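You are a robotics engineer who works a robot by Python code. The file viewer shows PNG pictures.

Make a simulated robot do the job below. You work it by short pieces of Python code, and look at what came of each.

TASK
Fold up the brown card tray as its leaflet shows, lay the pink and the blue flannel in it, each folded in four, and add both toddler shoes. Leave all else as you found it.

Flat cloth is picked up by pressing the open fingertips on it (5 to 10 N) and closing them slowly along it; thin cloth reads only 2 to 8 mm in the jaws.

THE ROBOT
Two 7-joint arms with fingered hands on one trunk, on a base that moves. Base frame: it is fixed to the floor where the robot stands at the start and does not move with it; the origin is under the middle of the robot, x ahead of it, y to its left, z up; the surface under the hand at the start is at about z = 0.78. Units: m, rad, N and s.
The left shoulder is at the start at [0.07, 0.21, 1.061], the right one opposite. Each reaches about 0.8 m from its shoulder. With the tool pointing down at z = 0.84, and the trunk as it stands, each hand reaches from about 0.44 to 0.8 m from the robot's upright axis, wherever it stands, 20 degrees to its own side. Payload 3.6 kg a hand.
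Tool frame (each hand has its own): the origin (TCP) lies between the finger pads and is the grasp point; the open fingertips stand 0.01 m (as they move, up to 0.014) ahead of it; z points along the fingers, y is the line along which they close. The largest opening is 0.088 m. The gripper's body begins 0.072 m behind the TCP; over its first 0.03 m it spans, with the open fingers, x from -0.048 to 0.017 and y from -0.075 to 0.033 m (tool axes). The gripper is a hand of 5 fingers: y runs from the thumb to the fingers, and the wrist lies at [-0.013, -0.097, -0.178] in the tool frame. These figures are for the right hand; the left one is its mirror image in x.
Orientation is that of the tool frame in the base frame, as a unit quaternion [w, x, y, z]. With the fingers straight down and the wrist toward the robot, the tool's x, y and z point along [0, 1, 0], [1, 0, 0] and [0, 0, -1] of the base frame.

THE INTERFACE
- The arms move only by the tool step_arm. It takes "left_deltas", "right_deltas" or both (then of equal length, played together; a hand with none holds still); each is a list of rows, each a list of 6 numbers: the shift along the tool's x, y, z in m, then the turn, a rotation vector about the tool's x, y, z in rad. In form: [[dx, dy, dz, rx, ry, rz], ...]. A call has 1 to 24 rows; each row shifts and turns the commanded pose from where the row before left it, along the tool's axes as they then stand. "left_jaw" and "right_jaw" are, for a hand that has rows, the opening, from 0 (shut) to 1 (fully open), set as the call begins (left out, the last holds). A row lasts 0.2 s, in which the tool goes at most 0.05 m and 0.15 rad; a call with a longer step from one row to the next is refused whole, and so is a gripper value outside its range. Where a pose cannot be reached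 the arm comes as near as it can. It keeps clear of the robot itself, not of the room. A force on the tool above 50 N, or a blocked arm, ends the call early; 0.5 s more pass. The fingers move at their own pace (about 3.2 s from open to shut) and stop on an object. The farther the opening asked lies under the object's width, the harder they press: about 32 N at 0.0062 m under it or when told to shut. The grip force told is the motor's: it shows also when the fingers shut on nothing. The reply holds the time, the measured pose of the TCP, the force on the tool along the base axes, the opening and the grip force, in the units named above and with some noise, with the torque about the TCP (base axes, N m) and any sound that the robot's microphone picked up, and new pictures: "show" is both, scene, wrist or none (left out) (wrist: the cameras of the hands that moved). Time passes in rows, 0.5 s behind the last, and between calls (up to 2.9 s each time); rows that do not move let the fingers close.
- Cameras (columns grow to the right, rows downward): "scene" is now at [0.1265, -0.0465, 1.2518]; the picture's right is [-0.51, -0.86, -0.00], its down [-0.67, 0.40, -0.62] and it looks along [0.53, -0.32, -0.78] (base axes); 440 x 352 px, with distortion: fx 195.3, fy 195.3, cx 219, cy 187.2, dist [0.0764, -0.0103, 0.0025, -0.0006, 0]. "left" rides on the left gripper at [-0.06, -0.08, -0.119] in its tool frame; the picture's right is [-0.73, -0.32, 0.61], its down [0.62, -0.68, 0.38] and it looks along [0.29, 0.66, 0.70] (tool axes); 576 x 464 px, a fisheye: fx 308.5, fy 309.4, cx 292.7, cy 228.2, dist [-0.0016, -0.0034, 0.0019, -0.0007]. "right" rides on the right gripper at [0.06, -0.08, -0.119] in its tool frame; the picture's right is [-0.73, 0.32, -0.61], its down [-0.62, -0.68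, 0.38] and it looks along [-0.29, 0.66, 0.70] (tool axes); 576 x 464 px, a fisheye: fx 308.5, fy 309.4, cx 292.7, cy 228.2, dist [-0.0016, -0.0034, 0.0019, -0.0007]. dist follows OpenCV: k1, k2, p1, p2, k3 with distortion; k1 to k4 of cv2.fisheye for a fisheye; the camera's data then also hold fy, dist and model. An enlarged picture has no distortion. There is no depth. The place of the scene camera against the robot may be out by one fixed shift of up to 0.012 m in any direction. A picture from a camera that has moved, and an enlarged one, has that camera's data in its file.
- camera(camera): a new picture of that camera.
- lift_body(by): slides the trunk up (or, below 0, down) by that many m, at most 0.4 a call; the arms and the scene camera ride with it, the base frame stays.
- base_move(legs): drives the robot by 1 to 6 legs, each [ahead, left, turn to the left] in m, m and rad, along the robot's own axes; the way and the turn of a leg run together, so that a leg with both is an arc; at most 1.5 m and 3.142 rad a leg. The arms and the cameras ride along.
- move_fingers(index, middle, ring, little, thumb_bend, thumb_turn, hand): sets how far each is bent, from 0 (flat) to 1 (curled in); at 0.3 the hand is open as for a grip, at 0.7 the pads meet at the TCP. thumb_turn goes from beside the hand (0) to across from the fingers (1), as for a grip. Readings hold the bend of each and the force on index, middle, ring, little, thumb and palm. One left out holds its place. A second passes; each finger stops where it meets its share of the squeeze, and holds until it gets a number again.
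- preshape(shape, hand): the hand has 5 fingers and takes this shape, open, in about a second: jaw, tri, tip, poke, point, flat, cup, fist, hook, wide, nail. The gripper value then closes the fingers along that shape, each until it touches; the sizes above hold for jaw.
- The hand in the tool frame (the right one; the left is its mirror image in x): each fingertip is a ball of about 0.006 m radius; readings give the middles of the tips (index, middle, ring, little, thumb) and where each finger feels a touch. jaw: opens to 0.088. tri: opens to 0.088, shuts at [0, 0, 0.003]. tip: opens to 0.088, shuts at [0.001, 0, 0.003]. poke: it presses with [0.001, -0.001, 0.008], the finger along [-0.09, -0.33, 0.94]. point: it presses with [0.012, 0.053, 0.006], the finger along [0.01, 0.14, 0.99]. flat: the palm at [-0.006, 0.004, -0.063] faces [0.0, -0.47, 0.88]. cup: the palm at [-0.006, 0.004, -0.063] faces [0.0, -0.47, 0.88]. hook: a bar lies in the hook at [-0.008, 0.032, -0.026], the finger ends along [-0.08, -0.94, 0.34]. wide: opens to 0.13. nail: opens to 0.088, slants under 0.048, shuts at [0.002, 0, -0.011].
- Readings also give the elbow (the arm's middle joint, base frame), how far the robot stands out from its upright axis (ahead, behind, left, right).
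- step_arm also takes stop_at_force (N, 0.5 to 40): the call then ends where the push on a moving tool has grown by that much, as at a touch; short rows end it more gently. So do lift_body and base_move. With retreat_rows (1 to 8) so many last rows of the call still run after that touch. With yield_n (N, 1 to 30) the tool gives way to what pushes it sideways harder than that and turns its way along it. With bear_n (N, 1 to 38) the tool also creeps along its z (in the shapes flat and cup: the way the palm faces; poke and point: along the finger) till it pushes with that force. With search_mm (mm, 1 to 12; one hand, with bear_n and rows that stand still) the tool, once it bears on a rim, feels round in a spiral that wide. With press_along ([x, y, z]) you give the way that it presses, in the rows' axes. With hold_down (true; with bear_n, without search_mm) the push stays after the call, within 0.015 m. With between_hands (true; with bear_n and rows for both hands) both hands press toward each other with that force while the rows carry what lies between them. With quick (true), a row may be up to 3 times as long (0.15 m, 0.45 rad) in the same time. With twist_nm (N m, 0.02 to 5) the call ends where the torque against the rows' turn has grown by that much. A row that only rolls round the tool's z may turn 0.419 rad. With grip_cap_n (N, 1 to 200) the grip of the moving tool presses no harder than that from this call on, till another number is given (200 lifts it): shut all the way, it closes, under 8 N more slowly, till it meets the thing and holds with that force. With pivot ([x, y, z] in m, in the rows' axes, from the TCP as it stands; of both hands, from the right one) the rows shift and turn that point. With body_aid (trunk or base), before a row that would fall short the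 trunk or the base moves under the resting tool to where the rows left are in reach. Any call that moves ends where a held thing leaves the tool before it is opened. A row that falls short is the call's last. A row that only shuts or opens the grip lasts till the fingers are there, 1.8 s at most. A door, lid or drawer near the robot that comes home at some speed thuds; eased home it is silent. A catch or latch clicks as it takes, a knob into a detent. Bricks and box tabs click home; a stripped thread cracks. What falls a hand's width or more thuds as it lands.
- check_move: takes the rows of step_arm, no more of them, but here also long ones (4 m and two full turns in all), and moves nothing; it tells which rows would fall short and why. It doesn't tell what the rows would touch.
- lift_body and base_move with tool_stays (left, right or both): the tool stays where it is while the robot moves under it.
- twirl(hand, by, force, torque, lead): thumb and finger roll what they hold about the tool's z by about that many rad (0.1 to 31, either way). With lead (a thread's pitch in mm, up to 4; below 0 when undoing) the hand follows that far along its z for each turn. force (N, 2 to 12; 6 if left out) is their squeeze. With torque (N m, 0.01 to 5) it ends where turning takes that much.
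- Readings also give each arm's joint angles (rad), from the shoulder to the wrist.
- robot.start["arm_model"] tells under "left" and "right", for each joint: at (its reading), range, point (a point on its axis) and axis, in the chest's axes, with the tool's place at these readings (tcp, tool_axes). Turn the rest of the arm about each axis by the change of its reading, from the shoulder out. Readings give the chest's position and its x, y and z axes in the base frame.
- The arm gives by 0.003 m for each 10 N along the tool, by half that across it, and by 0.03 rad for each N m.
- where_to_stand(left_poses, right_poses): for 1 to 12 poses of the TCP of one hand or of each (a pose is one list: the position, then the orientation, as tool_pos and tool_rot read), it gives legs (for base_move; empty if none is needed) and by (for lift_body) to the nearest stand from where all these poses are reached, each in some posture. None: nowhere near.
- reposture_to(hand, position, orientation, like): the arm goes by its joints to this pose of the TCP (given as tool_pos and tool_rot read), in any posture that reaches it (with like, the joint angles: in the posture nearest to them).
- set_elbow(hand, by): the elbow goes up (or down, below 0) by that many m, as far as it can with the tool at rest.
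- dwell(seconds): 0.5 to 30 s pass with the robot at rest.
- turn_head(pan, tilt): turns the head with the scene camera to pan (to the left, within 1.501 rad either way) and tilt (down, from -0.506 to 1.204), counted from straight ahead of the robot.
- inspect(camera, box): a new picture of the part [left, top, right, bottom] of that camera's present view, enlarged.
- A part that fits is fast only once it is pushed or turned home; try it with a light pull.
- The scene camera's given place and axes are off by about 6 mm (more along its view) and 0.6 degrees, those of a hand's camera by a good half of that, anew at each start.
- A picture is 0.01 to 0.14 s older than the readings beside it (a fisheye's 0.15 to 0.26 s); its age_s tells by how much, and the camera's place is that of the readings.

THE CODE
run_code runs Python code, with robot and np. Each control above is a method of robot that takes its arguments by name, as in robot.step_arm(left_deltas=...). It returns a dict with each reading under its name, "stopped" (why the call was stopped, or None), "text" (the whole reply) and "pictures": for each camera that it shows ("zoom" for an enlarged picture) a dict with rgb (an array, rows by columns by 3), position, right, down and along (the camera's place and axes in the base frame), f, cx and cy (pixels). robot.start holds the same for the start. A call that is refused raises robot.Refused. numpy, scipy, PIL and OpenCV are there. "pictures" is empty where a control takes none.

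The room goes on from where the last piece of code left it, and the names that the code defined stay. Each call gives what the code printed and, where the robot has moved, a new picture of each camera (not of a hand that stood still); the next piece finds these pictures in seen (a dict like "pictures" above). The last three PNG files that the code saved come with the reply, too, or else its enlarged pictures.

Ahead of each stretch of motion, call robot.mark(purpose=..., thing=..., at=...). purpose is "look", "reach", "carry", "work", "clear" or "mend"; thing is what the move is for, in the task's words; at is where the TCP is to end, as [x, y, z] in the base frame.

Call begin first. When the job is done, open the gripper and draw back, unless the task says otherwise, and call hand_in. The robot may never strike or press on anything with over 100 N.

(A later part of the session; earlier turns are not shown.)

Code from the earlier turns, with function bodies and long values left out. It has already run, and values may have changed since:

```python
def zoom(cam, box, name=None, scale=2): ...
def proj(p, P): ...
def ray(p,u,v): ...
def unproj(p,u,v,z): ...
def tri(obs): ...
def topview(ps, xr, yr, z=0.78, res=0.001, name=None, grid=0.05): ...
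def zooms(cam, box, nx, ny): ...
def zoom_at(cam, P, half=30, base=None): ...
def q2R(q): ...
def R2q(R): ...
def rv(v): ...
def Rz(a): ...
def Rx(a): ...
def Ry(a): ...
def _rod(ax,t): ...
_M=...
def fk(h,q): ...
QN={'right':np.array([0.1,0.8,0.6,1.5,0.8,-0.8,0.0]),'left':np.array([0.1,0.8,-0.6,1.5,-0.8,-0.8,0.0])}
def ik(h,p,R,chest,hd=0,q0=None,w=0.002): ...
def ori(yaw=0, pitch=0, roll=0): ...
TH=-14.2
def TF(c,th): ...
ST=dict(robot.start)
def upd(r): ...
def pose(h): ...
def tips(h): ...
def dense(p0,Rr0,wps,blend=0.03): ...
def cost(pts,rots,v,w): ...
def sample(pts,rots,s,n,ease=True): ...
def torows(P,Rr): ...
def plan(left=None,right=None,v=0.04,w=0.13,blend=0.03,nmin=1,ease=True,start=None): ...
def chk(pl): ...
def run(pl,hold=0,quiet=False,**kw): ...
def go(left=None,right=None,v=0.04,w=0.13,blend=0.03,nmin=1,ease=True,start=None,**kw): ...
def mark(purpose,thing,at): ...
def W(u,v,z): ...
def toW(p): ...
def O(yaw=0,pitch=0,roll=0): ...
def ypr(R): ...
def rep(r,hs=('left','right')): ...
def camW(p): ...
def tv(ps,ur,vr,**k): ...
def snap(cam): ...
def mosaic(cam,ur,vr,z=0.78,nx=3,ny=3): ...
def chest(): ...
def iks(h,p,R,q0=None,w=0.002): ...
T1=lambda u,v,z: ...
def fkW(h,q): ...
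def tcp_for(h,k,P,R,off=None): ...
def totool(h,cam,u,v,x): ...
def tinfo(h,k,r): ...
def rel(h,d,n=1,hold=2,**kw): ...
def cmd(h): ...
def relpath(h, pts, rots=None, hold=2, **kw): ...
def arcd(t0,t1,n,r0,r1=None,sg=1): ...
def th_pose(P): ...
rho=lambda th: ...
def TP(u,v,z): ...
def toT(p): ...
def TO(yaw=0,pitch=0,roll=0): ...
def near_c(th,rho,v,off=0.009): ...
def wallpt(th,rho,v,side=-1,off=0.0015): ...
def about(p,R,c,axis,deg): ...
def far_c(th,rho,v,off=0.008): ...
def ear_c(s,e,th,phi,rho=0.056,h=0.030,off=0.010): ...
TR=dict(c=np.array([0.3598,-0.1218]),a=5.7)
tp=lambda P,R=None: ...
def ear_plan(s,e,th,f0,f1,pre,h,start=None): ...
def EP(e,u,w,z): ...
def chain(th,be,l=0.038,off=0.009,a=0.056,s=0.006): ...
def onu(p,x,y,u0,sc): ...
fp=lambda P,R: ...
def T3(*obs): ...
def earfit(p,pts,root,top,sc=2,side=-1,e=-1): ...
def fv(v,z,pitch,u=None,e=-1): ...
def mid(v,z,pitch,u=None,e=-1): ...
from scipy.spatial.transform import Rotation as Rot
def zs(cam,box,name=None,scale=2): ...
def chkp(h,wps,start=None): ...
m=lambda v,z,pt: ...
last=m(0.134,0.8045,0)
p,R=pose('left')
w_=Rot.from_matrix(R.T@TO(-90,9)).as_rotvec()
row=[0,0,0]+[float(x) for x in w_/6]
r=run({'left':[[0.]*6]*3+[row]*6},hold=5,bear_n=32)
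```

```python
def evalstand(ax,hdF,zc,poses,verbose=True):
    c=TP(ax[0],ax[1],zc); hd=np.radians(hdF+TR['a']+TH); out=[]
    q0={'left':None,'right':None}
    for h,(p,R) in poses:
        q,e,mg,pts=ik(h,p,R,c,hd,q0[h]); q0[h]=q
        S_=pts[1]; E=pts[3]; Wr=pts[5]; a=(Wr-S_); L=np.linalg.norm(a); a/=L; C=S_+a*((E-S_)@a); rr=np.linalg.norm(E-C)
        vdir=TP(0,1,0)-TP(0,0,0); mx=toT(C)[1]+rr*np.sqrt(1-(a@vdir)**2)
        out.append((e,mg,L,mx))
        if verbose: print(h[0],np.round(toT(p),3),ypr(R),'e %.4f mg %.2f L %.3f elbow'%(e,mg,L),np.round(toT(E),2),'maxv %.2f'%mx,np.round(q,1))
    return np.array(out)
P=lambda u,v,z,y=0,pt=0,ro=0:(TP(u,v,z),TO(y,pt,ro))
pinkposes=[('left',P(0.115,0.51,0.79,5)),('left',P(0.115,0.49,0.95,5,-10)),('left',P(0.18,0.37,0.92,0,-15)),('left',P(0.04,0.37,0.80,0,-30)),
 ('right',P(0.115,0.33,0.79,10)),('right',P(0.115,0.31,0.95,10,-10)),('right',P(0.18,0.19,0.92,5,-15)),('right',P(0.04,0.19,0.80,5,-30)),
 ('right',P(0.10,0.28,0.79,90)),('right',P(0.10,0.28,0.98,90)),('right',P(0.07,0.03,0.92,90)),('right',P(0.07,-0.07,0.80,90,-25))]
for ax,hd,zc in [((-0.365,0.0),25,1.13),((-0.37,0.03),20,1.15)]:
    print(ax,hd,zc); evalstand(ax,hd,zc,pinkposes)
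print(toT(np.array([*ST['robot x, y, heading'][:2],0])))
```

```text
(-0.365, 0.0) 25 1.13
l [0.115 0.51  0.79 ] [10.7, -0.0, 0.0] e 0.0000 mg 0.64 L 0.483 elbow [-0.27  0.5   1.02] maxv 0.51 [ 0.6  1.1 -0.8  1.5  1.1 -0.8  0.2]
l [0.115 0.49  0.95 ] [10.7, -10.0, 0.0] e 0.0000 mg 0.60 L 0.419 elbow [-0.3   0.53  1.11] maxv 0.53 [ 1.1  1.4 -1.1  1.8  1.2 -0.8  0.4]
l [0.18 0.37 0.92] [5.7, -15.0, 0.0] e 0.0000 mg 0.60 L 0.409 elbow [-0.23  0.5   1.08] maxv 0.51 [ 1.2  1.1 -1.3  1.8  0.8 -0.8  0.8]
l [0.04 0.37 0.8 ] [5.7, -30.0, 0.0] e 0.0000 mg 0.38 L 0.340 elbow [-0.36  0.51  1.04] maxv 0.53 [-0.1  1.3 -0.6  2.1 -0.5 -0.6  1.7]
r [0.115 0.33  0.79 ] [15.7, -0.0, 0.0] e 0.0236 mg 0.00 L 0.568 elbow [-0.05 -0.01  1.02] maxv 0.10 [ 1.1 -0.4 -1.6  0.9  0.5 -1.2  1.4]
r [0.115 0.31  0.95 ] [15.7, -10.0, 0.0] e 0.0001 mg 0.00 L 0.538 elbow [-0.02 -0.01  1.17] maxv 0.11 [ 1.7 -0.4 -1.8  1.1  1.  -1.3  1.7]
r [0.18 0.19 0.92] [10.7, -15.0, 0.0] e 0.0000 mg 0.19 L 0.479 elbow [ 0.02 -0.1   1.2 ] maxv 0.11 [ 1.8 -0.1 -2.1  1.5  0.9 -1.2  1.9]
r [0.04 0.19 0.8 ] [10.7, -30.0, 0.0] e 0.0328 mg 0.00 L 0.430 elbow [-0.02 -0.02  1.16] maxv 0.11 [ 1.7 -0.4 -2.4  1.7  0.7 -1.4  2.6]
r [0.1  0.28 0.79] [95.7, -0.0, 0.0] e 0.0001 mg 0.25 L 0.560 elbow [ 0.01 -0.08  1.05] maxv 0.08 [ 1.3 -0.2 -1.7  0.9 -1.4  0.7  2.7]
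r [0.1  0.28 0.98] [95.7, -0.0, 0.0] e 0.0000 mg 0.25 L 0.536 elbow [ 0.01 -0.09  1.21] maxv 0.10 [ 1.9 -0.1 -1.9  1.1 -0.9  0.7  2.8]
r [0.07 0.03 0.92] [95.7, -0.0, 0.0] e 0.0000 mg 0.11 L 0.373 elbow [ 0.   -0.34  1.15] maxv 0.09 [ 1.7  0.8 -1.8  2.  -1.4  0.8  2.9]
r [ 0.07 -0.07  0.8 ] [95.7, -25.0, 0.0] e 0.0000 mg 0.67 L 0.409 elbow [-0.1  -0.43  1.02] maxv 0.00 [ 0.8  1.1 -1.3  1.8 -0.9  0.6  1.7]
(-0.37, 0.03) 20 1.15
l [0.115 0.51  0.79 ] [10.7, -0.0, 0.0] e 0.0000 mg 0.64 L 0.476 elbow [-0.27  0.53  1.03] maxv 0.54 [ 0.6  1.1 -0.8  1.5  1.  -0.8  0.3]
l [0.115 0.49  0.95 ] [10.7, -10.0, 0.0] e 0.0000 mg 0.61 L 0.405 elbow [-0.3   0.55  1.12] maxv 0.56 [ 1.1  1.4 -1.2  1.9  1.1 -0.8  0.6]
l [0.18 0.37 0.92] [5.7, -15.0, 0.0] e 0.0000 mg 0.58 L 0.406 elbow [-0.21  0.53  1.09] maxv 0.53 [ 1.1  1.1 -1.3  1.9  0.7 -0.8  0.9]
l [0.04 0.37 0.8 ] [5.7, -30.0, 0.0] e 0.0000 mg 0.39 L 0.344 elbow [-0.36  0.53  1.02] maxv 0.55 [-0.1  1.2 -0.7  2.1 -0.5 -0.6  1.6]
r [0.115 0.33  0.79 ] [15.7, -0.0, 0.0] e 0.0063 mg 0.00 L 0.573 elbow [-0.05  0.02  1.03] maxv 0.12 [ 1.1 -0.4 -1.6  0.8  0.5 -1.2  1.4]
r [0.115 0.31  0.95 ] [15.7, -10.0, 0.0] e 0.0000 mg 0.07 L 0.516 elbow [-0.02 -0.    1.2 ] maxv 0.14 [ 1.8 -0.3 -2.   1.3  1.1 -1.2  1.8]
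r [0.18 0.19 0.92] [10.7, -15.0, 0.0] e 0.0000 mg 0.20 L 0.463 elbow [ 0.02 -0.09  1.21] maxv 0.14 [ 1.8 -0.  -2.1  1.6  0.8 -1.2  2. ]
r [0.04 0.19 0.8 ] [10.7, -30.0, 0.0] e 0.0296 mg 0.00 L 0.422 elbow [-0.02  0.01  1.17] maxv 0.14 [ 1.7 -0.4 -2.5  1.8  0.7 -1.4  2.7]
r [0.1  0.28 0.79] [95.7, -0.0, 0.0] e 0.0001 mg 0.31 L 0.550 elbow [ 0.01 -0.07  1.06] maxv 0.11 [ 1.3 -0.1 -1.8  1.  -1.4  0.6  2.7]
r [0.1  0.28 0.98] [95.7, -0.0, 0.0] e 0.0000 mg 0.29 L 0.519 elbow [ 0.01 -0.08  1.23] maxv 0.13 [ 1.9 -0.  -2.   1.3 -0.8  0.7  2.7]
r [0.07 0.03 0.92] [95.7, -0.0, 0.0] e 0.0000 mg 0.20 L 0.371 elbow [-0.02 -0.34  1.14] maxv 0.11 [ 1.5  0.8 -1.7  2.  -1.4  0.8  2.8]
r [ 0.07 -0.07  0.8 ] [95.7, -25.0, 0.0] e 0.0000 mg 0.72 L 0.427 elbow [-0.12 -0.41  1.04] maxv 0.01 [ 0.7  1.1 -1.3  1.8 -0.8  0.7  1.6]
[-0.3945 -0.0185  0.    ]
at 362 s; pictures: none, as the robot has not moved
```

```python
print(_M['right']['rg'], QN)
def ikbest(h,p,R,c,hd):
    best=None
    for q0 in ([1.0,0.3,-1.3,1.3,0.9,-0.9,0.5],[1.0,0.3,-1.3,1.3,-1.2,0.7,2.5],[0.6,0.3,-0.6,1.3,1.5,-1.0,-0.8]):
        q,e,mg,pts=ik(h,p,R,c,hd,q0)
        if best is None or (e<1e-3 and (best[1]>=1e-3 or mg>best[2])) or (e<best[1] and best[1]>=1e-3): best=(q,e,mg,pts)
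    return best
for ax,hdF,zc in [((-0.365,0.0),25,1.13),((-0.36,0.02),35,1.13),((-0.35,0.04),30,1.15),((-0.34,0.03),40,1.15)]:
    c=TP(ax[0],ax[1],zc); hd=np.radians(hdF+TR['a']+TH); print(ax,hdF,zc)
    for y in (0,15,30,45):
        s=''
        for pt in (-10,0,10):
            q,e,mg,pts=ikbest('right',*P(0.115,0.335,0.79,y,pt),c,hd); s+=' | e%.3f m%.2f'%(e,mg)
        print('  R yaw',y,s,np.round(q,1))
    evalstand(ax,hdF,zc,[('left',P(0.115,0.51,0.79,5)),('left',P(0.115,0.49,0.95,5,-10))])
```

```text
[[-1.1519  2.9671]
 [-0.4014  2.5656]
 [-2.5656  2.5656]
 [ 0.0349  2.5133]
 [-2.8623  2.8623]
 [-1.4137  1.4137]
 [-3.002   3.002 ]] {'right': array([ 0.1,  0.8,  0.6,  1.5,  0.8, -0.8,  0. ]), 'left': array([ 0.1,  0.8, -0.6,  1.5, -0.8, -0.8,  0. ])}
(-0.365, 0.0) 25 1.13
  R yaw 0  | e0.037 m0.00 | e0.038 m0.00 | e0.042 m0.00 [ 1.2 -0.4 -1.6  0.8  0.7 -1.2  1.5]
  R yaw 15  | e0.015 m0.00 | e0.022 m0.00 | e0.032 m0.00 [ 1.2 -0.4 -1.6  0.8  0.8 -1.1  1.2]
  R yaw 30  | e0.000 m0.03 | e0.009 m0.00 | e0.024 m0.00 [ 1.2 -0.4 -1.6  0.8  0.8 -1.   0.9]
  R yaw 45  | e0.000 m0.11 | e0.000 m0.00 | e0.020 m0.00 [ 1.2 -0.4 -1.6  0.7  1.  -0.9  0.6]
l [0.115 0.51  0.79 ] [10.7, -0.0, 0.0] e 0.0000 mg 0.64 L 0.483 elbow [-0.27  0.5   1.02] maxv 0.51 [ 0.6  1.1 -0.8  1.5  1.1 -0.8  0.2]
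l [0.115 0.49  0.95 ] [10.7, -10.0, 0.0] e 0.0000 mg 0.60 L 0.419 elbow [-0.3   0.53  1.11] maxv 0.53 [ 1.1  1.4 -1.1  1.8  1.2 -0.8  0.4]
(-0.36, 0.02) 35 1.13
  R yaw 0  | e0.021 m0.00 | e0.022 m0.00 | e0.026 m0.00 [ 1.2 -0.4 -1.6  0.8  0.7 -1.3  1.5]
  R yaw 15  | e0.000 m0.00 | e0.006 m0.00 | e0.016 m0.00 [ 1.2 -0.4 -1.6  0.8  0.8 -1.2  1.2]
  R yaw 30  | e0.000 m0.12 | e0.000 m0.05 | e0.008 m0.00 [ 1.2 -0.4 -1.6  0.7  0.9 -1.1  0.9]
  R yaw 45  | e0.000 m0.21 | e0.000 m0.11 | e0.004 m0.00 [ 1.2 -0.4 -1.6  0.7  1.  -1.   0.6]
l [0.115 0.51  0.79 ] [10.7, -0.0, 0.0] e 0.0000 mg 0.63 L 0.468 elbow [-0.27  0.52  1.02] maxv 0.54 [ 0.6  1.2 -0.8  1.6  1.  -0.8  0.3]
l [0.115 0.49  0.95 ] [10.7, -10.0, 0.0] e 0.0000 mg 0.58 L 0.403 elbow [-0.3   0.55  1.11] maxv 0.55 [ 1.1  1.4 -1.2  1.9  1.1 -0.8  0.5]
(-0.35, 0.04) 30 1.15
  R yaw 0  | e0.009 m0.00 | e0.010 m0.00 | e0.013 m0.00 [ 1.1 -0.4 -1.6  0.8  0.7 -1.3  1.5]
  R yaw 15  | e0.000 m0.08 | e0.000 m0.04 | e0.003 m0.00 [ 1.1 -0.4 -1.6  0.8  0.7 -1.2  1.2]
  R yaw 30  | e0.000 m0.19 | e0.000 m0.13 | e0.000 m0.04 [ 1.2 -0.4 -1.7  0.8  0.9 -1.1  1. ]
  R yaw 45  | e0.000 m0.27 | e0.000 m0.19 | e0.000 m0.07 [ 1.2 -0.3 -1.6  0.8  1.  -1.   0.7]
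l [0.115 0.51  0.79 ] [10.7, -0.0, 0.0] e 0.0000 mg 0.64 L 0.457 elbow [-0.27  0.54  1.03] maxv 0.55 [ 0.5  1.1 -0.8  1.6  0.9 -0.8  0.4]
l [0.115 0.49  0.95 ] [10.7, -10.0, 0.0] e 0.0000 mg 0.56 L 0.384 elbow [-0.29  0.57  1.12] maxv 0.57 [ 1.   1.4 -1.1  1.9  1.  -0.8  0.6]
(-0.34, 0.03) 40 1.15
  R yaw 0  | e0.015 m0.00 | e0.015 m0.00 | e0.018 m0.00 [ 1.1 -0.4 -1.6  0.8  0.7 -1.3  1.5]
  R yaw 15  | e0.000 m0.05 | e0.000 m0.00 | e0.007 m0.00 [ 1.1 -0.4 -1.6  0.8  0.7 -1.2  1.3]
  R yaw 30  | e0.000 m0.16 | e0.000 m0.10 | e0.000 m0.00 [ 1.2 -0.4 -1.7  0.8  0.9 -1.1  1. ]
  R yaw 45  | e0.000 m0.25 | e0.000 m0.16 | e0.000 m0.04 [ 1.2 -0.4 -1.6  0.8  0.9 -1.   0.7]
l [0.115 0.51  0.79 ] [10.7, -0.0, 0.0] e 0.0000 mg 0.65 L 0.455 elbow [-0.27  0.53  1.03] maxv 0.55 [ 0.5  1.2 -0.7  1.6  1.  -0.8  0.4]
l [0.115 0.49  0.95 ] [10.7, -10.0, 0.0] e 0.0000 mg 0.56 L 0.383 elbow [-0.3   0.56  1.13] maxv 0.56 [ 0.9  1.5 -1.   2.   1.  -0.8  0.6]
at 362 s; pictures: none, as the robot has not moved
```

```python
pp=[('left',P(0.115,0.32,0.79,0)),('left',P(0.115,0.11,0.79,0)),('left',P(0.115,0.30,0.79,0)),('left',P(0.25,0.30,0.94,0,-10)),('left',P(0.07,0.30,0.80,0,-20)),('left',P(0.18,0.21,0.79,-90)),('left',P(0.11,-0.05,0.80,-90)),
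 ('right',P(0.115,0.12,0.79,8)),('right',P(0.25,0.12,0.94,8,-10)),('right',P(0.07,0.12,0.80,8,-20)),
 ('right',P(0.12,0.21,0.79,90)),('right',P(0.12,0.21,0.98,90)),('right',P(0.07,0.03,0.92,90)),('right',P(0.07,-0.07,0.80,90,-25))]
for ax,hd,zc in [((-0.3945,-0.0185),17,1.21),((-0.40,0.02),15,1.17),((-0.41,0.04),12,1.15)]:
    print(ax,hd,zc); evalstand(ax,hd,zc,pp)
```

```text
(-0.3945, -0.0185) 17 1.21
l [0.115 0.32  0.79 ] [5.7, -0.0, 0.0] e 0.0000 mg 0.60 L 0.467 elbow [-0.25  0.43  1.04] maxv 0.45 [ 0.6  0.8 -1.   1.6  0.6 -0.8  0.6]
l [0.115 0.11  0.79 ] [5.7, -0.0, 0.0] e 0.0000 mg 0.36 L 0.455 elbow [-0.14  0.35  1.06] maxv 0.35 [ 1.   0.5 -1.6  1.6  0.4 -1.1  1.3]
l [0.115 0.3   0.79 ] [5.7, -0.0, 0.0] e 0.0000 mg 0.63 L 0.462 elbow [-0.23  0.44  1.06] maxv 0.45 [ 0.8  0.9 -1.2  1.6  0.6 -0.8  0.8]
l [0.25 0.3  0.94] [5.7, -10.0, 0.0] e 0.0000 mg 0.62 L 0.508 elbow [-0.15  0.41  1.12] maxv 0.42 [ 1.2  0.7 -1.3  1.3  0.8 -0.8  0.6]
l [0.07 0.3  0.8 ] [5.7, -20.0, 0.0] e 0.0000 mg 0.66 L 0.407 elbow [-0.32  0.45  1.03] maxv 0.47 [ 0.3  1.  -0.9  1.9 -0.1 -0.6  1.2]
l [0.18 0.21 0.79] [-84.3, -0.0, 0.0] e 0.0076 mg 0.14 L 0.601 elbow [-0.08  0.26  1.09] maxv 0.26 [ 1.1  0.1 -1.4  0.2  2.1 -1.3 -1.9]
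l [ 0.11 -0.05  0.8 ] [-84.3, -0.0, 0.0] e 0.0000 mg 0.45 L 0.556 elbow [-0.09  0.23  1.06] maxv 0.23 [ 1.   0.1 -1.5  1.   1.7 -0.9 -1. ]
r [0.115 0.12  0.79 ] [13.7, -0.0, 0.0] e 0.0001 mg 0.10 L 0.504 elbow [-0.1  -0.17  0.98] maxv 0.07 [ 0.7  0.  -1.1  1.3  0.  -1.3  1.1]
r [0.25 0.12 0.94] [13.7, -10.0, 0.0] e 0.0001 mg 0.24 L 0.533 elbow [-0.01 -0.17  1.12] maxv 0.06 [ 1.2  0.1 -1.4  1.2  0.5 -1.2  1.2]
r [0.07 0.12 0.8 ] [13.7, -20.0, 0.0] e 0.0001 mg 0.27 L 0.463 elbow [-0.23 -0.17  0.91] maxv 0.09 [ 0.2 -0.1 -0.9  1.6 -0.7 -1.1  1. ]
r [0.12 0.21 0.79] [95.7, -0.0, 0.0] e 0.0001 mg 0.21 L 0.591 elbow [-0.05 -0.09  1.06] maxv -0.00 [ 1.  -0.2 -1.4  0.6  1.6 -0.8 -0.9]
r [0.12 0.21 0.98] [95.7, -0.0, 0.0] e 0.0000 mg 0.43 L 0.542 elbow [ 0.   -0.15  1.17] maxv 0.06 [ 1.4  0.  -1.5  1.1  1.7 -0.9 -0.5]
r [0.07 0.03 0.92] [95.7, -0.0, 0.0] e 0.0000 mg 0.56 L 0.421 elbow [-0.02 -0.34  1.13] maxv 0.06 [ 1.3  0.6 -1.5  1.8  1.5 -0.9 -0.4]
r [ 0.07 -0.07  0.8 ] [95.7, -25.0, 0.0] e 0.0000 mg 0.51 L 0.477 elbow [-0.15 -0.39  1.  ] maxv -0.04 [ 0.4  0.7 -0.8  1.5  1.9 -0.9 -1.4]
(-0.4, 0.02) 15 1.17
l [0.115 0.32  0.79 ] [5.7, -0.0, 0.0] e 0.0000 mg 0.50 L 0.442 elbow [-0.23  0.48  1.03] maxv 0.49 [ 0.8  0.9 -1.2  1.7  0.6 -0.9  0.8]
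l [0.115 0.11  0.79 ] [5.7, -0.0, 0.0] e 0.0000 mg 0.31 L 0.448 elbow [-0.1   0.37  1.07] maxv 0.37 [ 1.2  0.4 -1.8  1.7  0.5 -1.1  1.5]
l [0.115 0.3   0.79 ] [5.7, -0.0, 0.0] e 0.0000 mg 0.52 L 0.439 elbow [-0.21  0.48  1.05] maxv 0.48 [ 1.   0.9 -1.4  1.7  0.6 -0.9  1. ]
l [0.25 0.3  0.94] [5.7, -10.0, 0.0] e 0.0000 mg 0.55 L 0.499 elbow [-0.14  0.44  1.12] maxv 0.44 [ 1.4  0.7 -1.5  1.4  0.9 -0.9  0.8]
l [0.07 0.3  0.8 ] [5.7, -20.0, 0.0] e 0.0000 mg 0.53 L 0.375 elbow [-0.32  0.48  0.98] maxv 0.51 [ 0.3  0.9 -0.9  2.  -0.  -0.8  1.1]
l [0.18 0.21 0.79] [-84.3, -0.0, 0.0] e 0.0001 mg 0.15 L 0.596 elbow [-0.09  0.31  1.06] maxv 0.31 [ 1.2  0.2 -1.4  0.4  2.  -1.3 -1.7]
l [ 0.11 -0.05  0.8 ] [-84.3, -0.0, 0.0] e 0.0000 mg 0.37 L 0.558 elbow [-0.08  0.24  1.04] maxv 0.25 [ 1.1 -0.  -1.5  1.   1.7 -0.9 -0.9]
r [0.115 0.12  0.79 ] [13.7, -0.0, 0.0] e 0.0001 mg 0.01 L 0.467 elbow [-0.17 -0.11  0.9 ] maxv 0.12 [ 0.4 -0.1 -0.6  1.6 -0.2 -1.4  0.7]
r [0.25 0.12 0.94] [13.7, -10.0, 0.0] e 0.0001 mg 0.08 L 0.509 elbow [-0.02 -0.16  1.04] maxv 0.10 [ 1.1  0.2 -1.1  1.3  0.3 -1.3  1. ]
r [0.07 0.12 0.8 ] [13.7, -20.0, 0.0] e 0.0000 mg 0.28 L 0.418 elbow [-0.27 -0.13  0.87] maxv 0.13 [ 0.1 -0.1 -0.7  1.8 -0.7 -1.1  0.8]
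r [0.12 0.21 0.79] [95.7, -0.0, 0.0] e 0.0000 mg 0.45 L 0.559 elbow [-0.03 -0.12  1.03] maxv 0.07 [ 1.1  0.  -1.4  0.9  1.5 -0.8 -0.7]
r [0.12 0.21 0.98] [95.7, -0.0, 0.0] e 0.0000 mg 0.45 L 0.522 elbow [ 0.01 -0.15  1.16] maxv 0.10 [ 1.5  0.2 -1.6  1.2  1.8 -1.  -0.4]
r [0.07 0.03 0.92] [95.7, -0.0, 0.0] e 0.0000 mg 0.52 L 0.406 elbow [-0.04 -0.33  1.12] maxv 0.09 [ 1.4  0.8 -1.6  1.9  1.7 -0.9 -0.4]
r [ 0.07 -0.07  0.8 ] [95.7, -25.0, 0.0] e 0.0000 mg 0.47 L 0.462 elbow [-0.16 -0.38  0.99] maxv -0.02 [ 0.4  0.9 -0.8  1.6  2.  -0.9 -1.4]
(-0.41, 0.04) 12 1.15
l [0.115 0.32  0.79 ] [5.7, -0.0, 0.0] e 0.0000 mg 0.44 L 0.439 elbow [-0.22  0.49  1.02] maxv 0.50 [ 0.9  0.8 -1.3  1.7  0.6 -1.   0.9]
l [0.115 0.11  0.79 ] [5.7, -0.0, 0.0] e 0.0000 mg 0.32 L 0.454 elbow [-0.1   0.37  1.07] maxv 0.38 [ 1.3  0.3 -1.9  1.6  0.6 -1.1  1.5]
l [0.115 0.3   0.79 ] [5.7, -0.0, 0.0] e 0.0000 mg 0.48 L 0.436 elbow [-0.2   0.49  1.04] maxv 0.49 [ 1.1  0.8 -1.5  1.7  0.6 -0.9  1. ]
l [0.25 0.3  0.94] [5.7, -10.0, 0.0] e 0.0000 mg 0.53 L 0.503 elbow [-0.13  0.45  1.11] maxv 0.45 [ 1.4  0.6 -1.5  1.4  0.9 -0.9  0.8]
l [0.07 0.3  0.8 ] [5.7, -20.0, 0.0] e 0.0000 mg 0.49 L 0.367 elbow [-0.31  0.49  0.96] maxv 0.52 [ 0.4  0.9 -0.9  2.   0.  -0.9  1.1]
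l [0.18 0.21 0.79] [-84.3, -0.0, 0.0] e 0.0002 mg 0.14 L 0.597 elbow [-0.09  0.32  1.05] maxv 0.32 [ 1.2  0.1 -1.4  0.4  2.  -1.3 -1.6]
l [ 0.11 -0.05  0.8 ] [-84.3, -0.0, 0.0] e 0.0000 mg 0.30 L 0.567 elbow [-0.09  0.24  1.04] maxv 0.24 [ 1.2 -0.1 -1.5  0.9  1.7 -1.  -0.9]
r [0.115 0.12  0.79 ] [13.7, -0.0, 0.0] e 0.0001 mg 0.00 L 0.454 elbow [-0.2  -0.07  0.88] maxv 0.14 [ 0.3 -0.2 -0.5  1.6 -0.3 -1.4  0.5]
r [0.25 0.12 0.94] [13.7, -10.0, 0.0] e 0.0001 mg 0.04 L 0.505 elbow [-0.03 -0.14  1.02] maxv 0.11 [ 1.1  0.2 -0.9  1.3  0.3 -1.4  0.9]
r [0.07 0.12 0.8 ] [13.7, -20.0, 0.0] e 0.0000 mg 0.26 L 0.400 elbow [-0.28 -0.11  0.85] maxv 0.15 [ 0.1 -0.1 -0.6  1.9 -0.6 -1.2  0.7]
r [0.12 0.21 0.79] [95.7, -0.0, 0.0] e 0.0000 mg 0.52 L 0.551 elbow [-0.03 -0.12  1.03] maxv 0.09 [ 1.1  0.1 -1.4  1.   1.6 -0.9 -0.7]
r [0.12 0.21 0.98] [95.7, -0.0, 0.0] e 0.0000 mg 0.42 L 0.519 elbow [-0.   -0.15  1.15] maxv 0.11 [ 1.6  0.2 -1.6  1.2  1.9 -1.  -0.5]
r [0.07 0.03 0.92] [95.7, -0.0, 0.0] e 0.0000 mg 0.49 L 0.407 elbow [-0.06 -0.32  1.12] maxv 0.11 [ 1.4  0.8 -1.6  1.8  1.7 -0.9 -0.5]
r [ 0.07 -0.07  0.8 ] [95.7, -25.0, 0.0] e 0.0000 mg 0.43 L 0.463 elbow [-0.17 -0.37  0.98] maxv -0.01 [ 0.5  0.9 -0.8  1.6  2.1 -1.  -1.4]
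at 362 s; pictures: none, as the robot has not moved
```

```python
pL,RL=cmd('left'); pR,RR=cmd('right'); pm,Rm=pose('left'); print(toT(pL),toT(pm),toT(pR))
wr=[(TP(-0.002,-0.062,0.82),TO(86,0)),(TP(0.0,-0.075,0.885),TO(78,0)),(TP(0.02,-0.10,0.92),TO(60,0))]
mark('clear','brown card tray',wr[-1][0])
up=(pm+np.array([0,0,0.0025]),Rm)
r=go(right=wr,left=[up],v=0.03,blend=0.015,start={'right':(pR,RR),'left':(pL,Rm)},right_jaw=0.72)
d=TP(0.07,-0.08,0)-TP(0,0,0)
mark('carry','brown card tray',up[0]+d)
r=go(left=[(up[0]+d,Rm)],v=0.014,start={'left':up},bear_n=3,press_along=[float(x) for x in Rm.T@np.array([0,0,-1.])])
print(toT(pose('left')[0]))
S=zs('scene',[120,140,320,290],'a.png',3)
```

```text
[-0.0081  0.135   0.7862] [-0.0083  0.1328  0.799 ] [-0.002  -0.0629  0.7828]
t 364.1 stopped: None
  left W [0.3389 0.0126 0.8016] ypr [-84.2, 8.6, 0.1] F [ 0.  -0.5 -0.4] w 0.0096 g 31.9 ff [17.4, 5.9, 2.4, 0.1, 25.4, 0.0]
  right W [ 0.3899 -0.215   0.9208] ypr [65.8, 0.2, 0.3] F [-0.4 -0.  -0.7] w 0.0636 g 0.1 ff [0.0, 0.1, 0.1, 0.0, 0.0, 0.1]
  >> left joints allow a turn about the tool's z of: [3.142, -1.396] | right joints allow a turn about the tool's z of: [0.698, -2.793]
t 366.4 stopped: None
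  left W [ 0.4156 -0.0595  0.8009] ypr [-84.2, 8.7, 0.0] F [-1.7  1.2  4.1] w 0.0097 g 31.5 ff [17.2, 5.7, 2.6, 0.0, 27.1, 0.0]
  >> left joints allow a turn about the tool's z of: [1.745, -1.222]
[0.0617 0.053  0.8009]
at 366 s; pictures: scene, right, left, a.png
```

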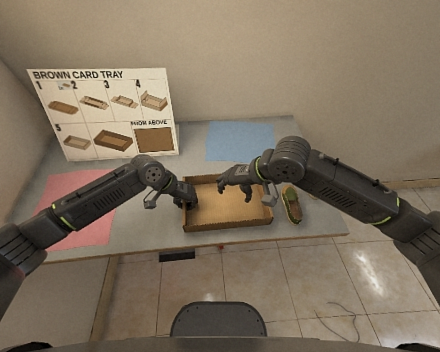

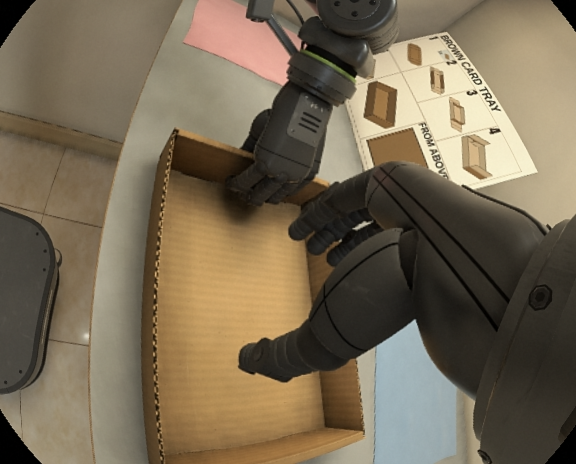

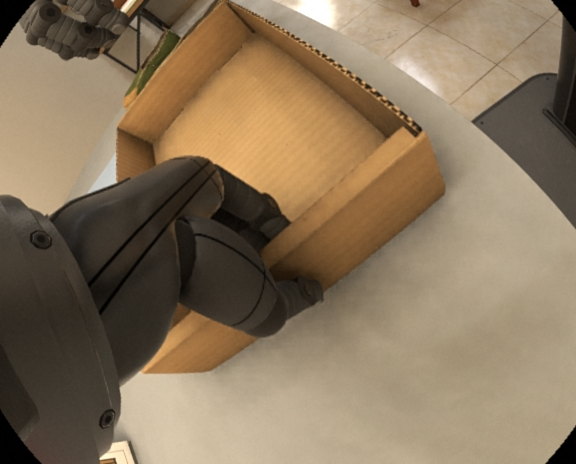

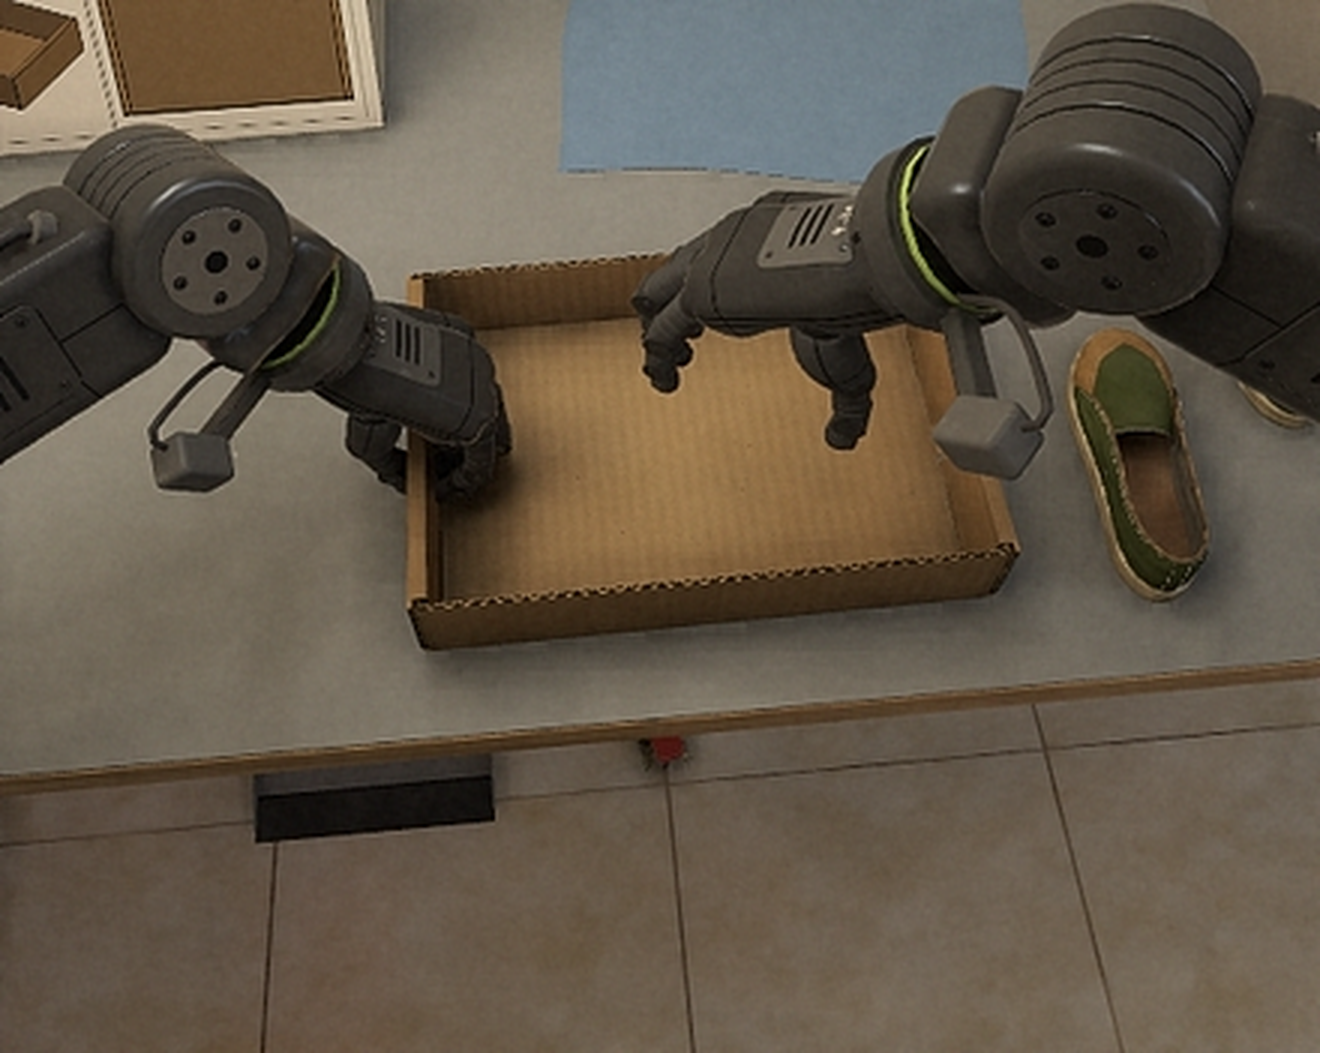

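```python
pL,RL=cmd('left'); pm,Rm=pose('left')
wl=[(pm+np.array([0,0,0.004]),Rm),(TP(0.062,0.053,0.868),TO(-86,2)),(TP(0.10,0.085,0.895),TO(-45,0))]
mark('clear','brown card tray',wl[-1][0])
r=run({'left':[[0.]*6]*2},left_jaw=1.0,quiet=True)
r=go(left=wl,v=0.03,w=0.14,blend=0.012,start={'left':cmd('left')},left_jaw=1.0)
mark('reach','pink flannel',TP(0.115,0.312,0.79))
r=upd(robot.base_move(legs=[[0.01,0.005,0.43]],tool_stays='right')); rep(r); print(r['robot x, y, heading'],r['stands out'],toT(np.array(r['left_elbow'])),r['left_joint angles'],r['right_joint angles'])
def tvF(ps,ur,vr,**k):
    if isinstance(ps,dict): ps=[ps]
    return topview([camF(p) for p in ps],ur,vr,**k)
```

```text
t 371.7 stopped: None
  left W [ 0.4508 -0.0236  0.8943] ypr [-39.2, 0.1, -0.1] F [-0.4 -1.  -0.3] w 0.0822 g 0.1 ff [0.0, 0.0, 0.0, 0.0, 0.0, 0.1]
  >> left joints allow a turn about the tool's z of: [2.269, -0.698]
t 375.8 stopped: None
  left W [0.3557 0.1671 0.8949] ypr [-15.3, 0.1, 0.1] F [ 0.1 -0.8 -0.3] w 0.0822 g 0.1 ff [0.1, 0.0, 0.0, 0.0, 0.1, 0.0]
  right W [ 0.3904 -0.2197  0.9203] ypr [64.9, 0.3, 0.4] F [ 0.2  0.1 -0.1] w 0.0636 g 0.1 ff [0.0, 0.1, 0.1, 0.1, 0.0, 0.1]
[-0.0662, -0.1596, 0.175] [0.55, 0.27, 0.5, 0.58] [-0.3259  0.4527  1.034 ] [0.567, 0.826, -0.77, 1.991, 0.885, -1.127, 0.166] [0.346, 1.417, -0.764, 2.429, 0.948, -0.805, 0.361]
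at 376 s; pictures: scene, right, left
```

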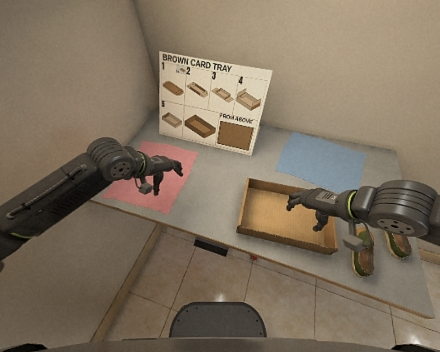

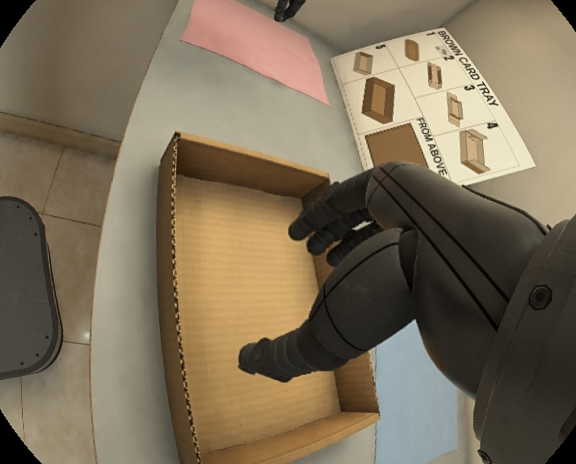

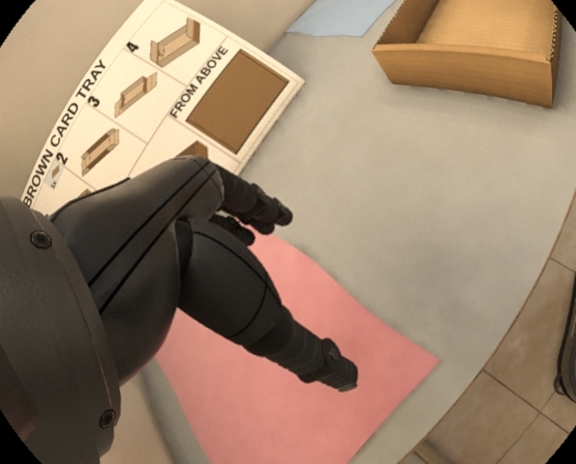

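```python
def dF(d): return toW(d)@Rz(TR['a'])
def camF(p):
    q=dict(p); q['position']=toT(p['position'])
    for k in ('right','down','along'): q[k]=dF(p[k])
    return q
def toT(p):
    p=np.asarray(p,float); w=p@Rz(TH)-np.array([TR['c'][0],TR['c'][1],0]); return w@Rz(TR['a'])
def dF(d): return np.asarray(d,float)@Rz(TH)@Rz(TR['a'])
print(toT(TP(0.1,0.2,0.3)))
def mosF(cam,ur,vr,z=0.781,nx=3,ny=2):
    b=snap(cam); U,V=np.meshgrid(np.linspace(*ur,15),np.linspace(*vr,15))
    uv=proj(camF(b),np.stack([U,V,np.full_like(U,z)],-1)).reshape(-1,2); uv=uv[uv[:,0]>-5e3]
    Wd,H=(440,352) if cam=='scene' else (576,464)
    box=[max(0,uv[:,0].min()),max(0,uv[:,1].min()),min(Wd,uv[:,0].max()),min(H,uv[:,1].max())]
    return [b]+zooms(cam,box,nx,ny)
Mb=mosF('scene',(-0.1,0.56),(-0.5,0.63),nx=4,ny=3)
tvF(Mb,(-0.1,0.56),(-0.5,0.63),res=0.0008,name='a.png',z=0.781,grid=0.05)
tvF(seen['left'],(-0.1,0.35),(0.0,0.6),res=0.0006,name='b.png',z=0.781,grid=0.05)
```

```text
[0.1 0.2 0.3]
at 376 s; pictures: a.png, b.png
```

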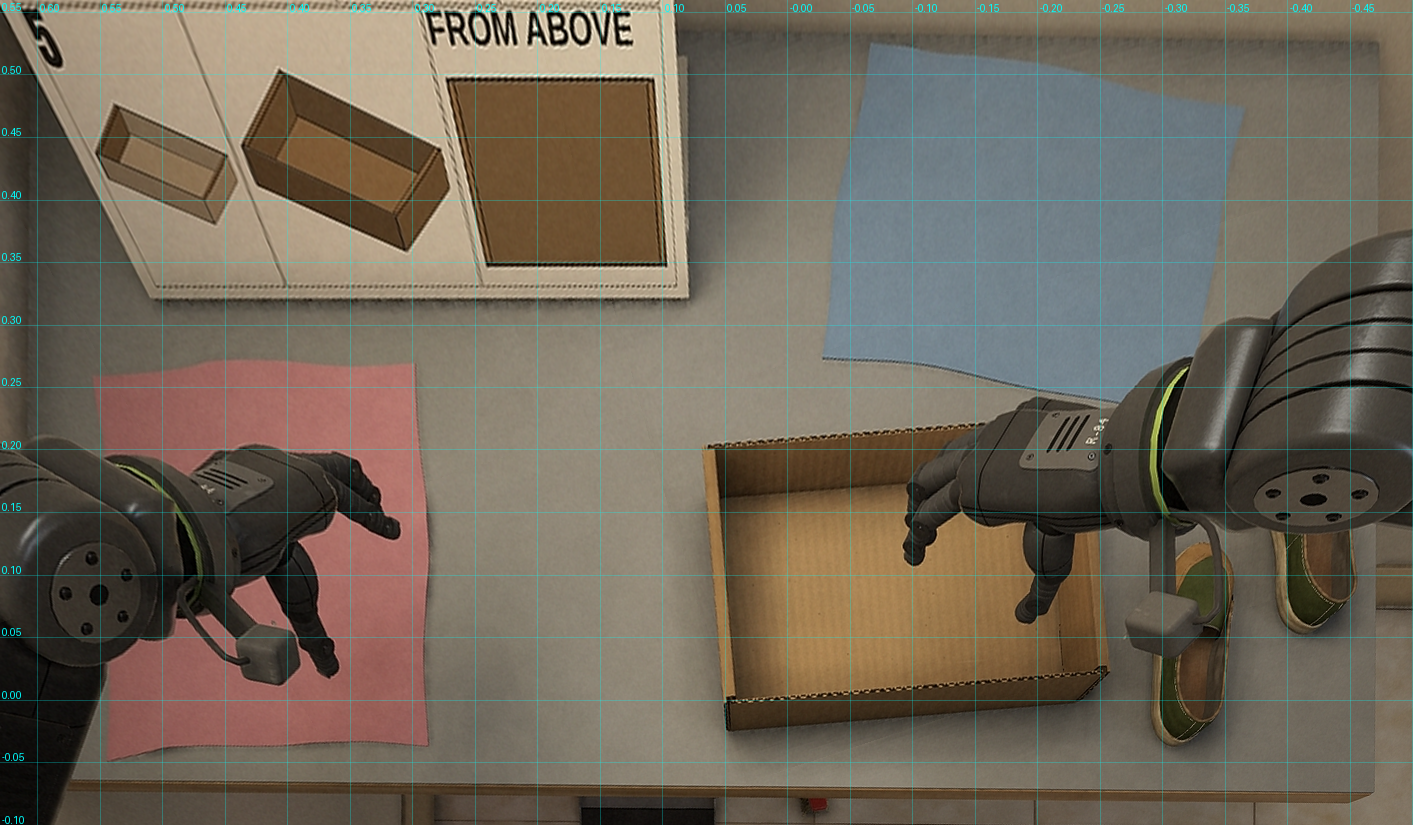

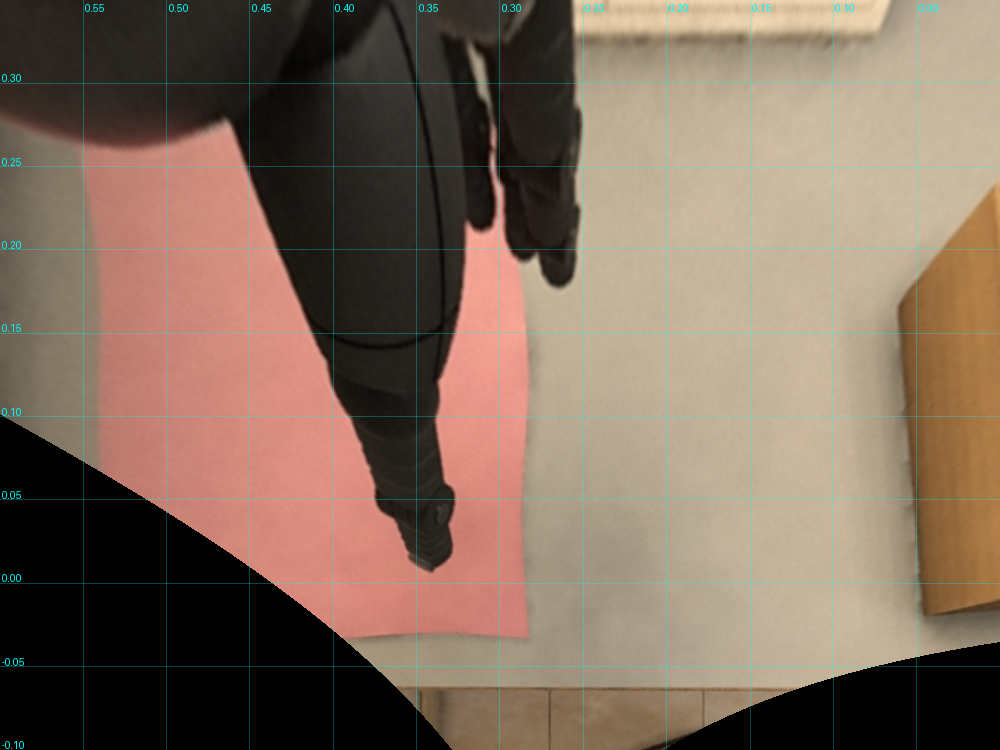

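```python
Rd=TO(0,-1,7)
wl=[(TP(0.117,0.304,0.83),Rd),(TP(0.117,0.304,0.7925),Rd)]
mark('reach','pink flannel',wl[-1][0])
r=go(left=wl,v=0.025,blend=0.015,left_jaw=1.0,quiet=True)
down=[float(x) for x in Rd.T@np.array([0,0,-1.])]
r=run({'left':[[0.]*6]*5},bear_n=5,press_along=down); print(np.round([toT(t) for t in tips('left')],4))
mark('work','pink flannel',TP(0.117,0.104,0.789))
row=[float(x) for x in Rd.T@(TP(0,-1,0)-TP(0,0,0))*0.01]+[0,0,0]
r=run({'left':[[0.5*x for x in row]]*2+[row]*6},bear_n=5,press_along=down); print(np.round([toT(t) for t in tips('left')],4),toT(np.array(r['left_elbow'])))
Mb=mosF('scene',(-0.1,0.36),(0.0,0.63),nx=2,ny=2)
tvF(Mb,(-0.1,0.36),(0.0,0.63),res=0.0006,name='a.png',z=0.781,grid=0.05)
```

```text
t 380.3 stopped: None
  left W [0.4457 0.1961 0.7883] ypr [5.3, -0.9, 6.9] F [-0.1 -0.2  4.8] w 0.082 g 0.0 ff [0.0, 0.0, 0.1, 0.0, 0.1, 0.0]
  >> left joints allow a turn about the tool's z of: [1.571, -1.047]
[[0.1691 0.2992 0.7877]
 [0.1673 0.3129 0.7866]
 [0.1677 0.3278 0.7908]
 [0.1642 0.3382 0.8092]
 [0.0663 0.3045 0.7871]]
t 382.6 stopped: None
  left W [0.4526 0.1274 0.7884] ypr [5.3, -0.8, 7.0] F [0.1 1.6 5.7] w 0.078 g 0.0 ff [0.0, 0.0, 0.0, 0.0, 0.0, 0.0]
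  >> left joints allow a turn about the tool's z of: [1.745, -0.873]
[[0.1665 0.2304 0.786 ]
 [0.1673 0.2439 0.7866]
 [0.1677 0.2588 0.7909]
 [0.1642 0.2691 0.8093]
 [0.07   0.2352 0.7874]] [-0.252   0.3434  0.97  ]
at 383 s; pictures: scene, left, a.png
```

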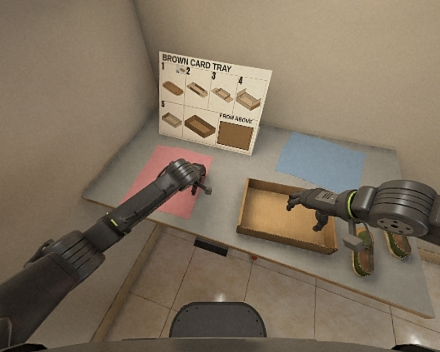

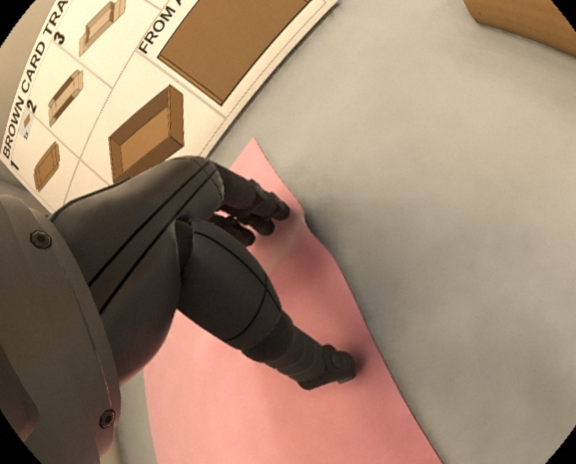

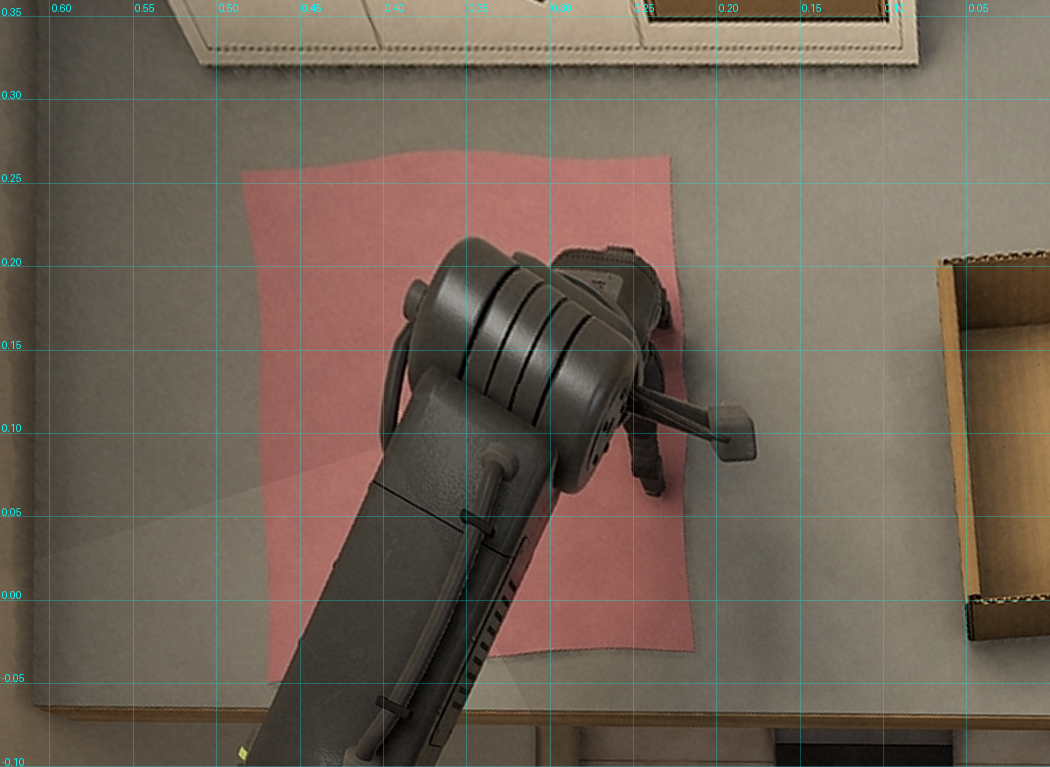

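```python
r=run({'left':[[0.75*x for x in row]]+[[1.5*x for x in row]]*7+[[0.75*x for x in row]]*2},bear_n=4,press_along=down); print(np.round([toT(t) for t in tips('left')],4),toT(np.array(r['left_elbow'])))
Mb=mosF('scene',(-0.1,0.36),(0.0,0.45),nx=2,ny=2)
tvF(Mb,(-0.1,0.36),(0.0,0.45),res=0.0005,name='a.png',z=0.781,grid=0.05)
tvF(seen['left'] if False else snap('left'),(-0.1,0.36),(0.0,0.45),res=0.0005,name='b.png',z=0.781,grid=0.05)
```

```text
t 387.6 stopped: None
  left W [0.465  0.0001 0.7883] ypr [5.3, -0.8, 7.0] F [0.5 1.3 3.1] w 0.0752 g 0.0 ff [0.1, 0.0, 0.0, 0.0, 0.0, 0.0]
  >> left joints allow a turn about the tool's z of: [1.92, -0.349]
[[0.1662 0.1024 0.7859]
 [0.167  0.1159 0.7865]
 [0.1674 0.1308 0.7908]
 [0.1639 0.1412 0.8092]
 [0.0695 0.1068 0.787 ]] [-0.2268  0.2632  0.954 ]
at 389 s; pictures: scene, left, a.png, b.png
```

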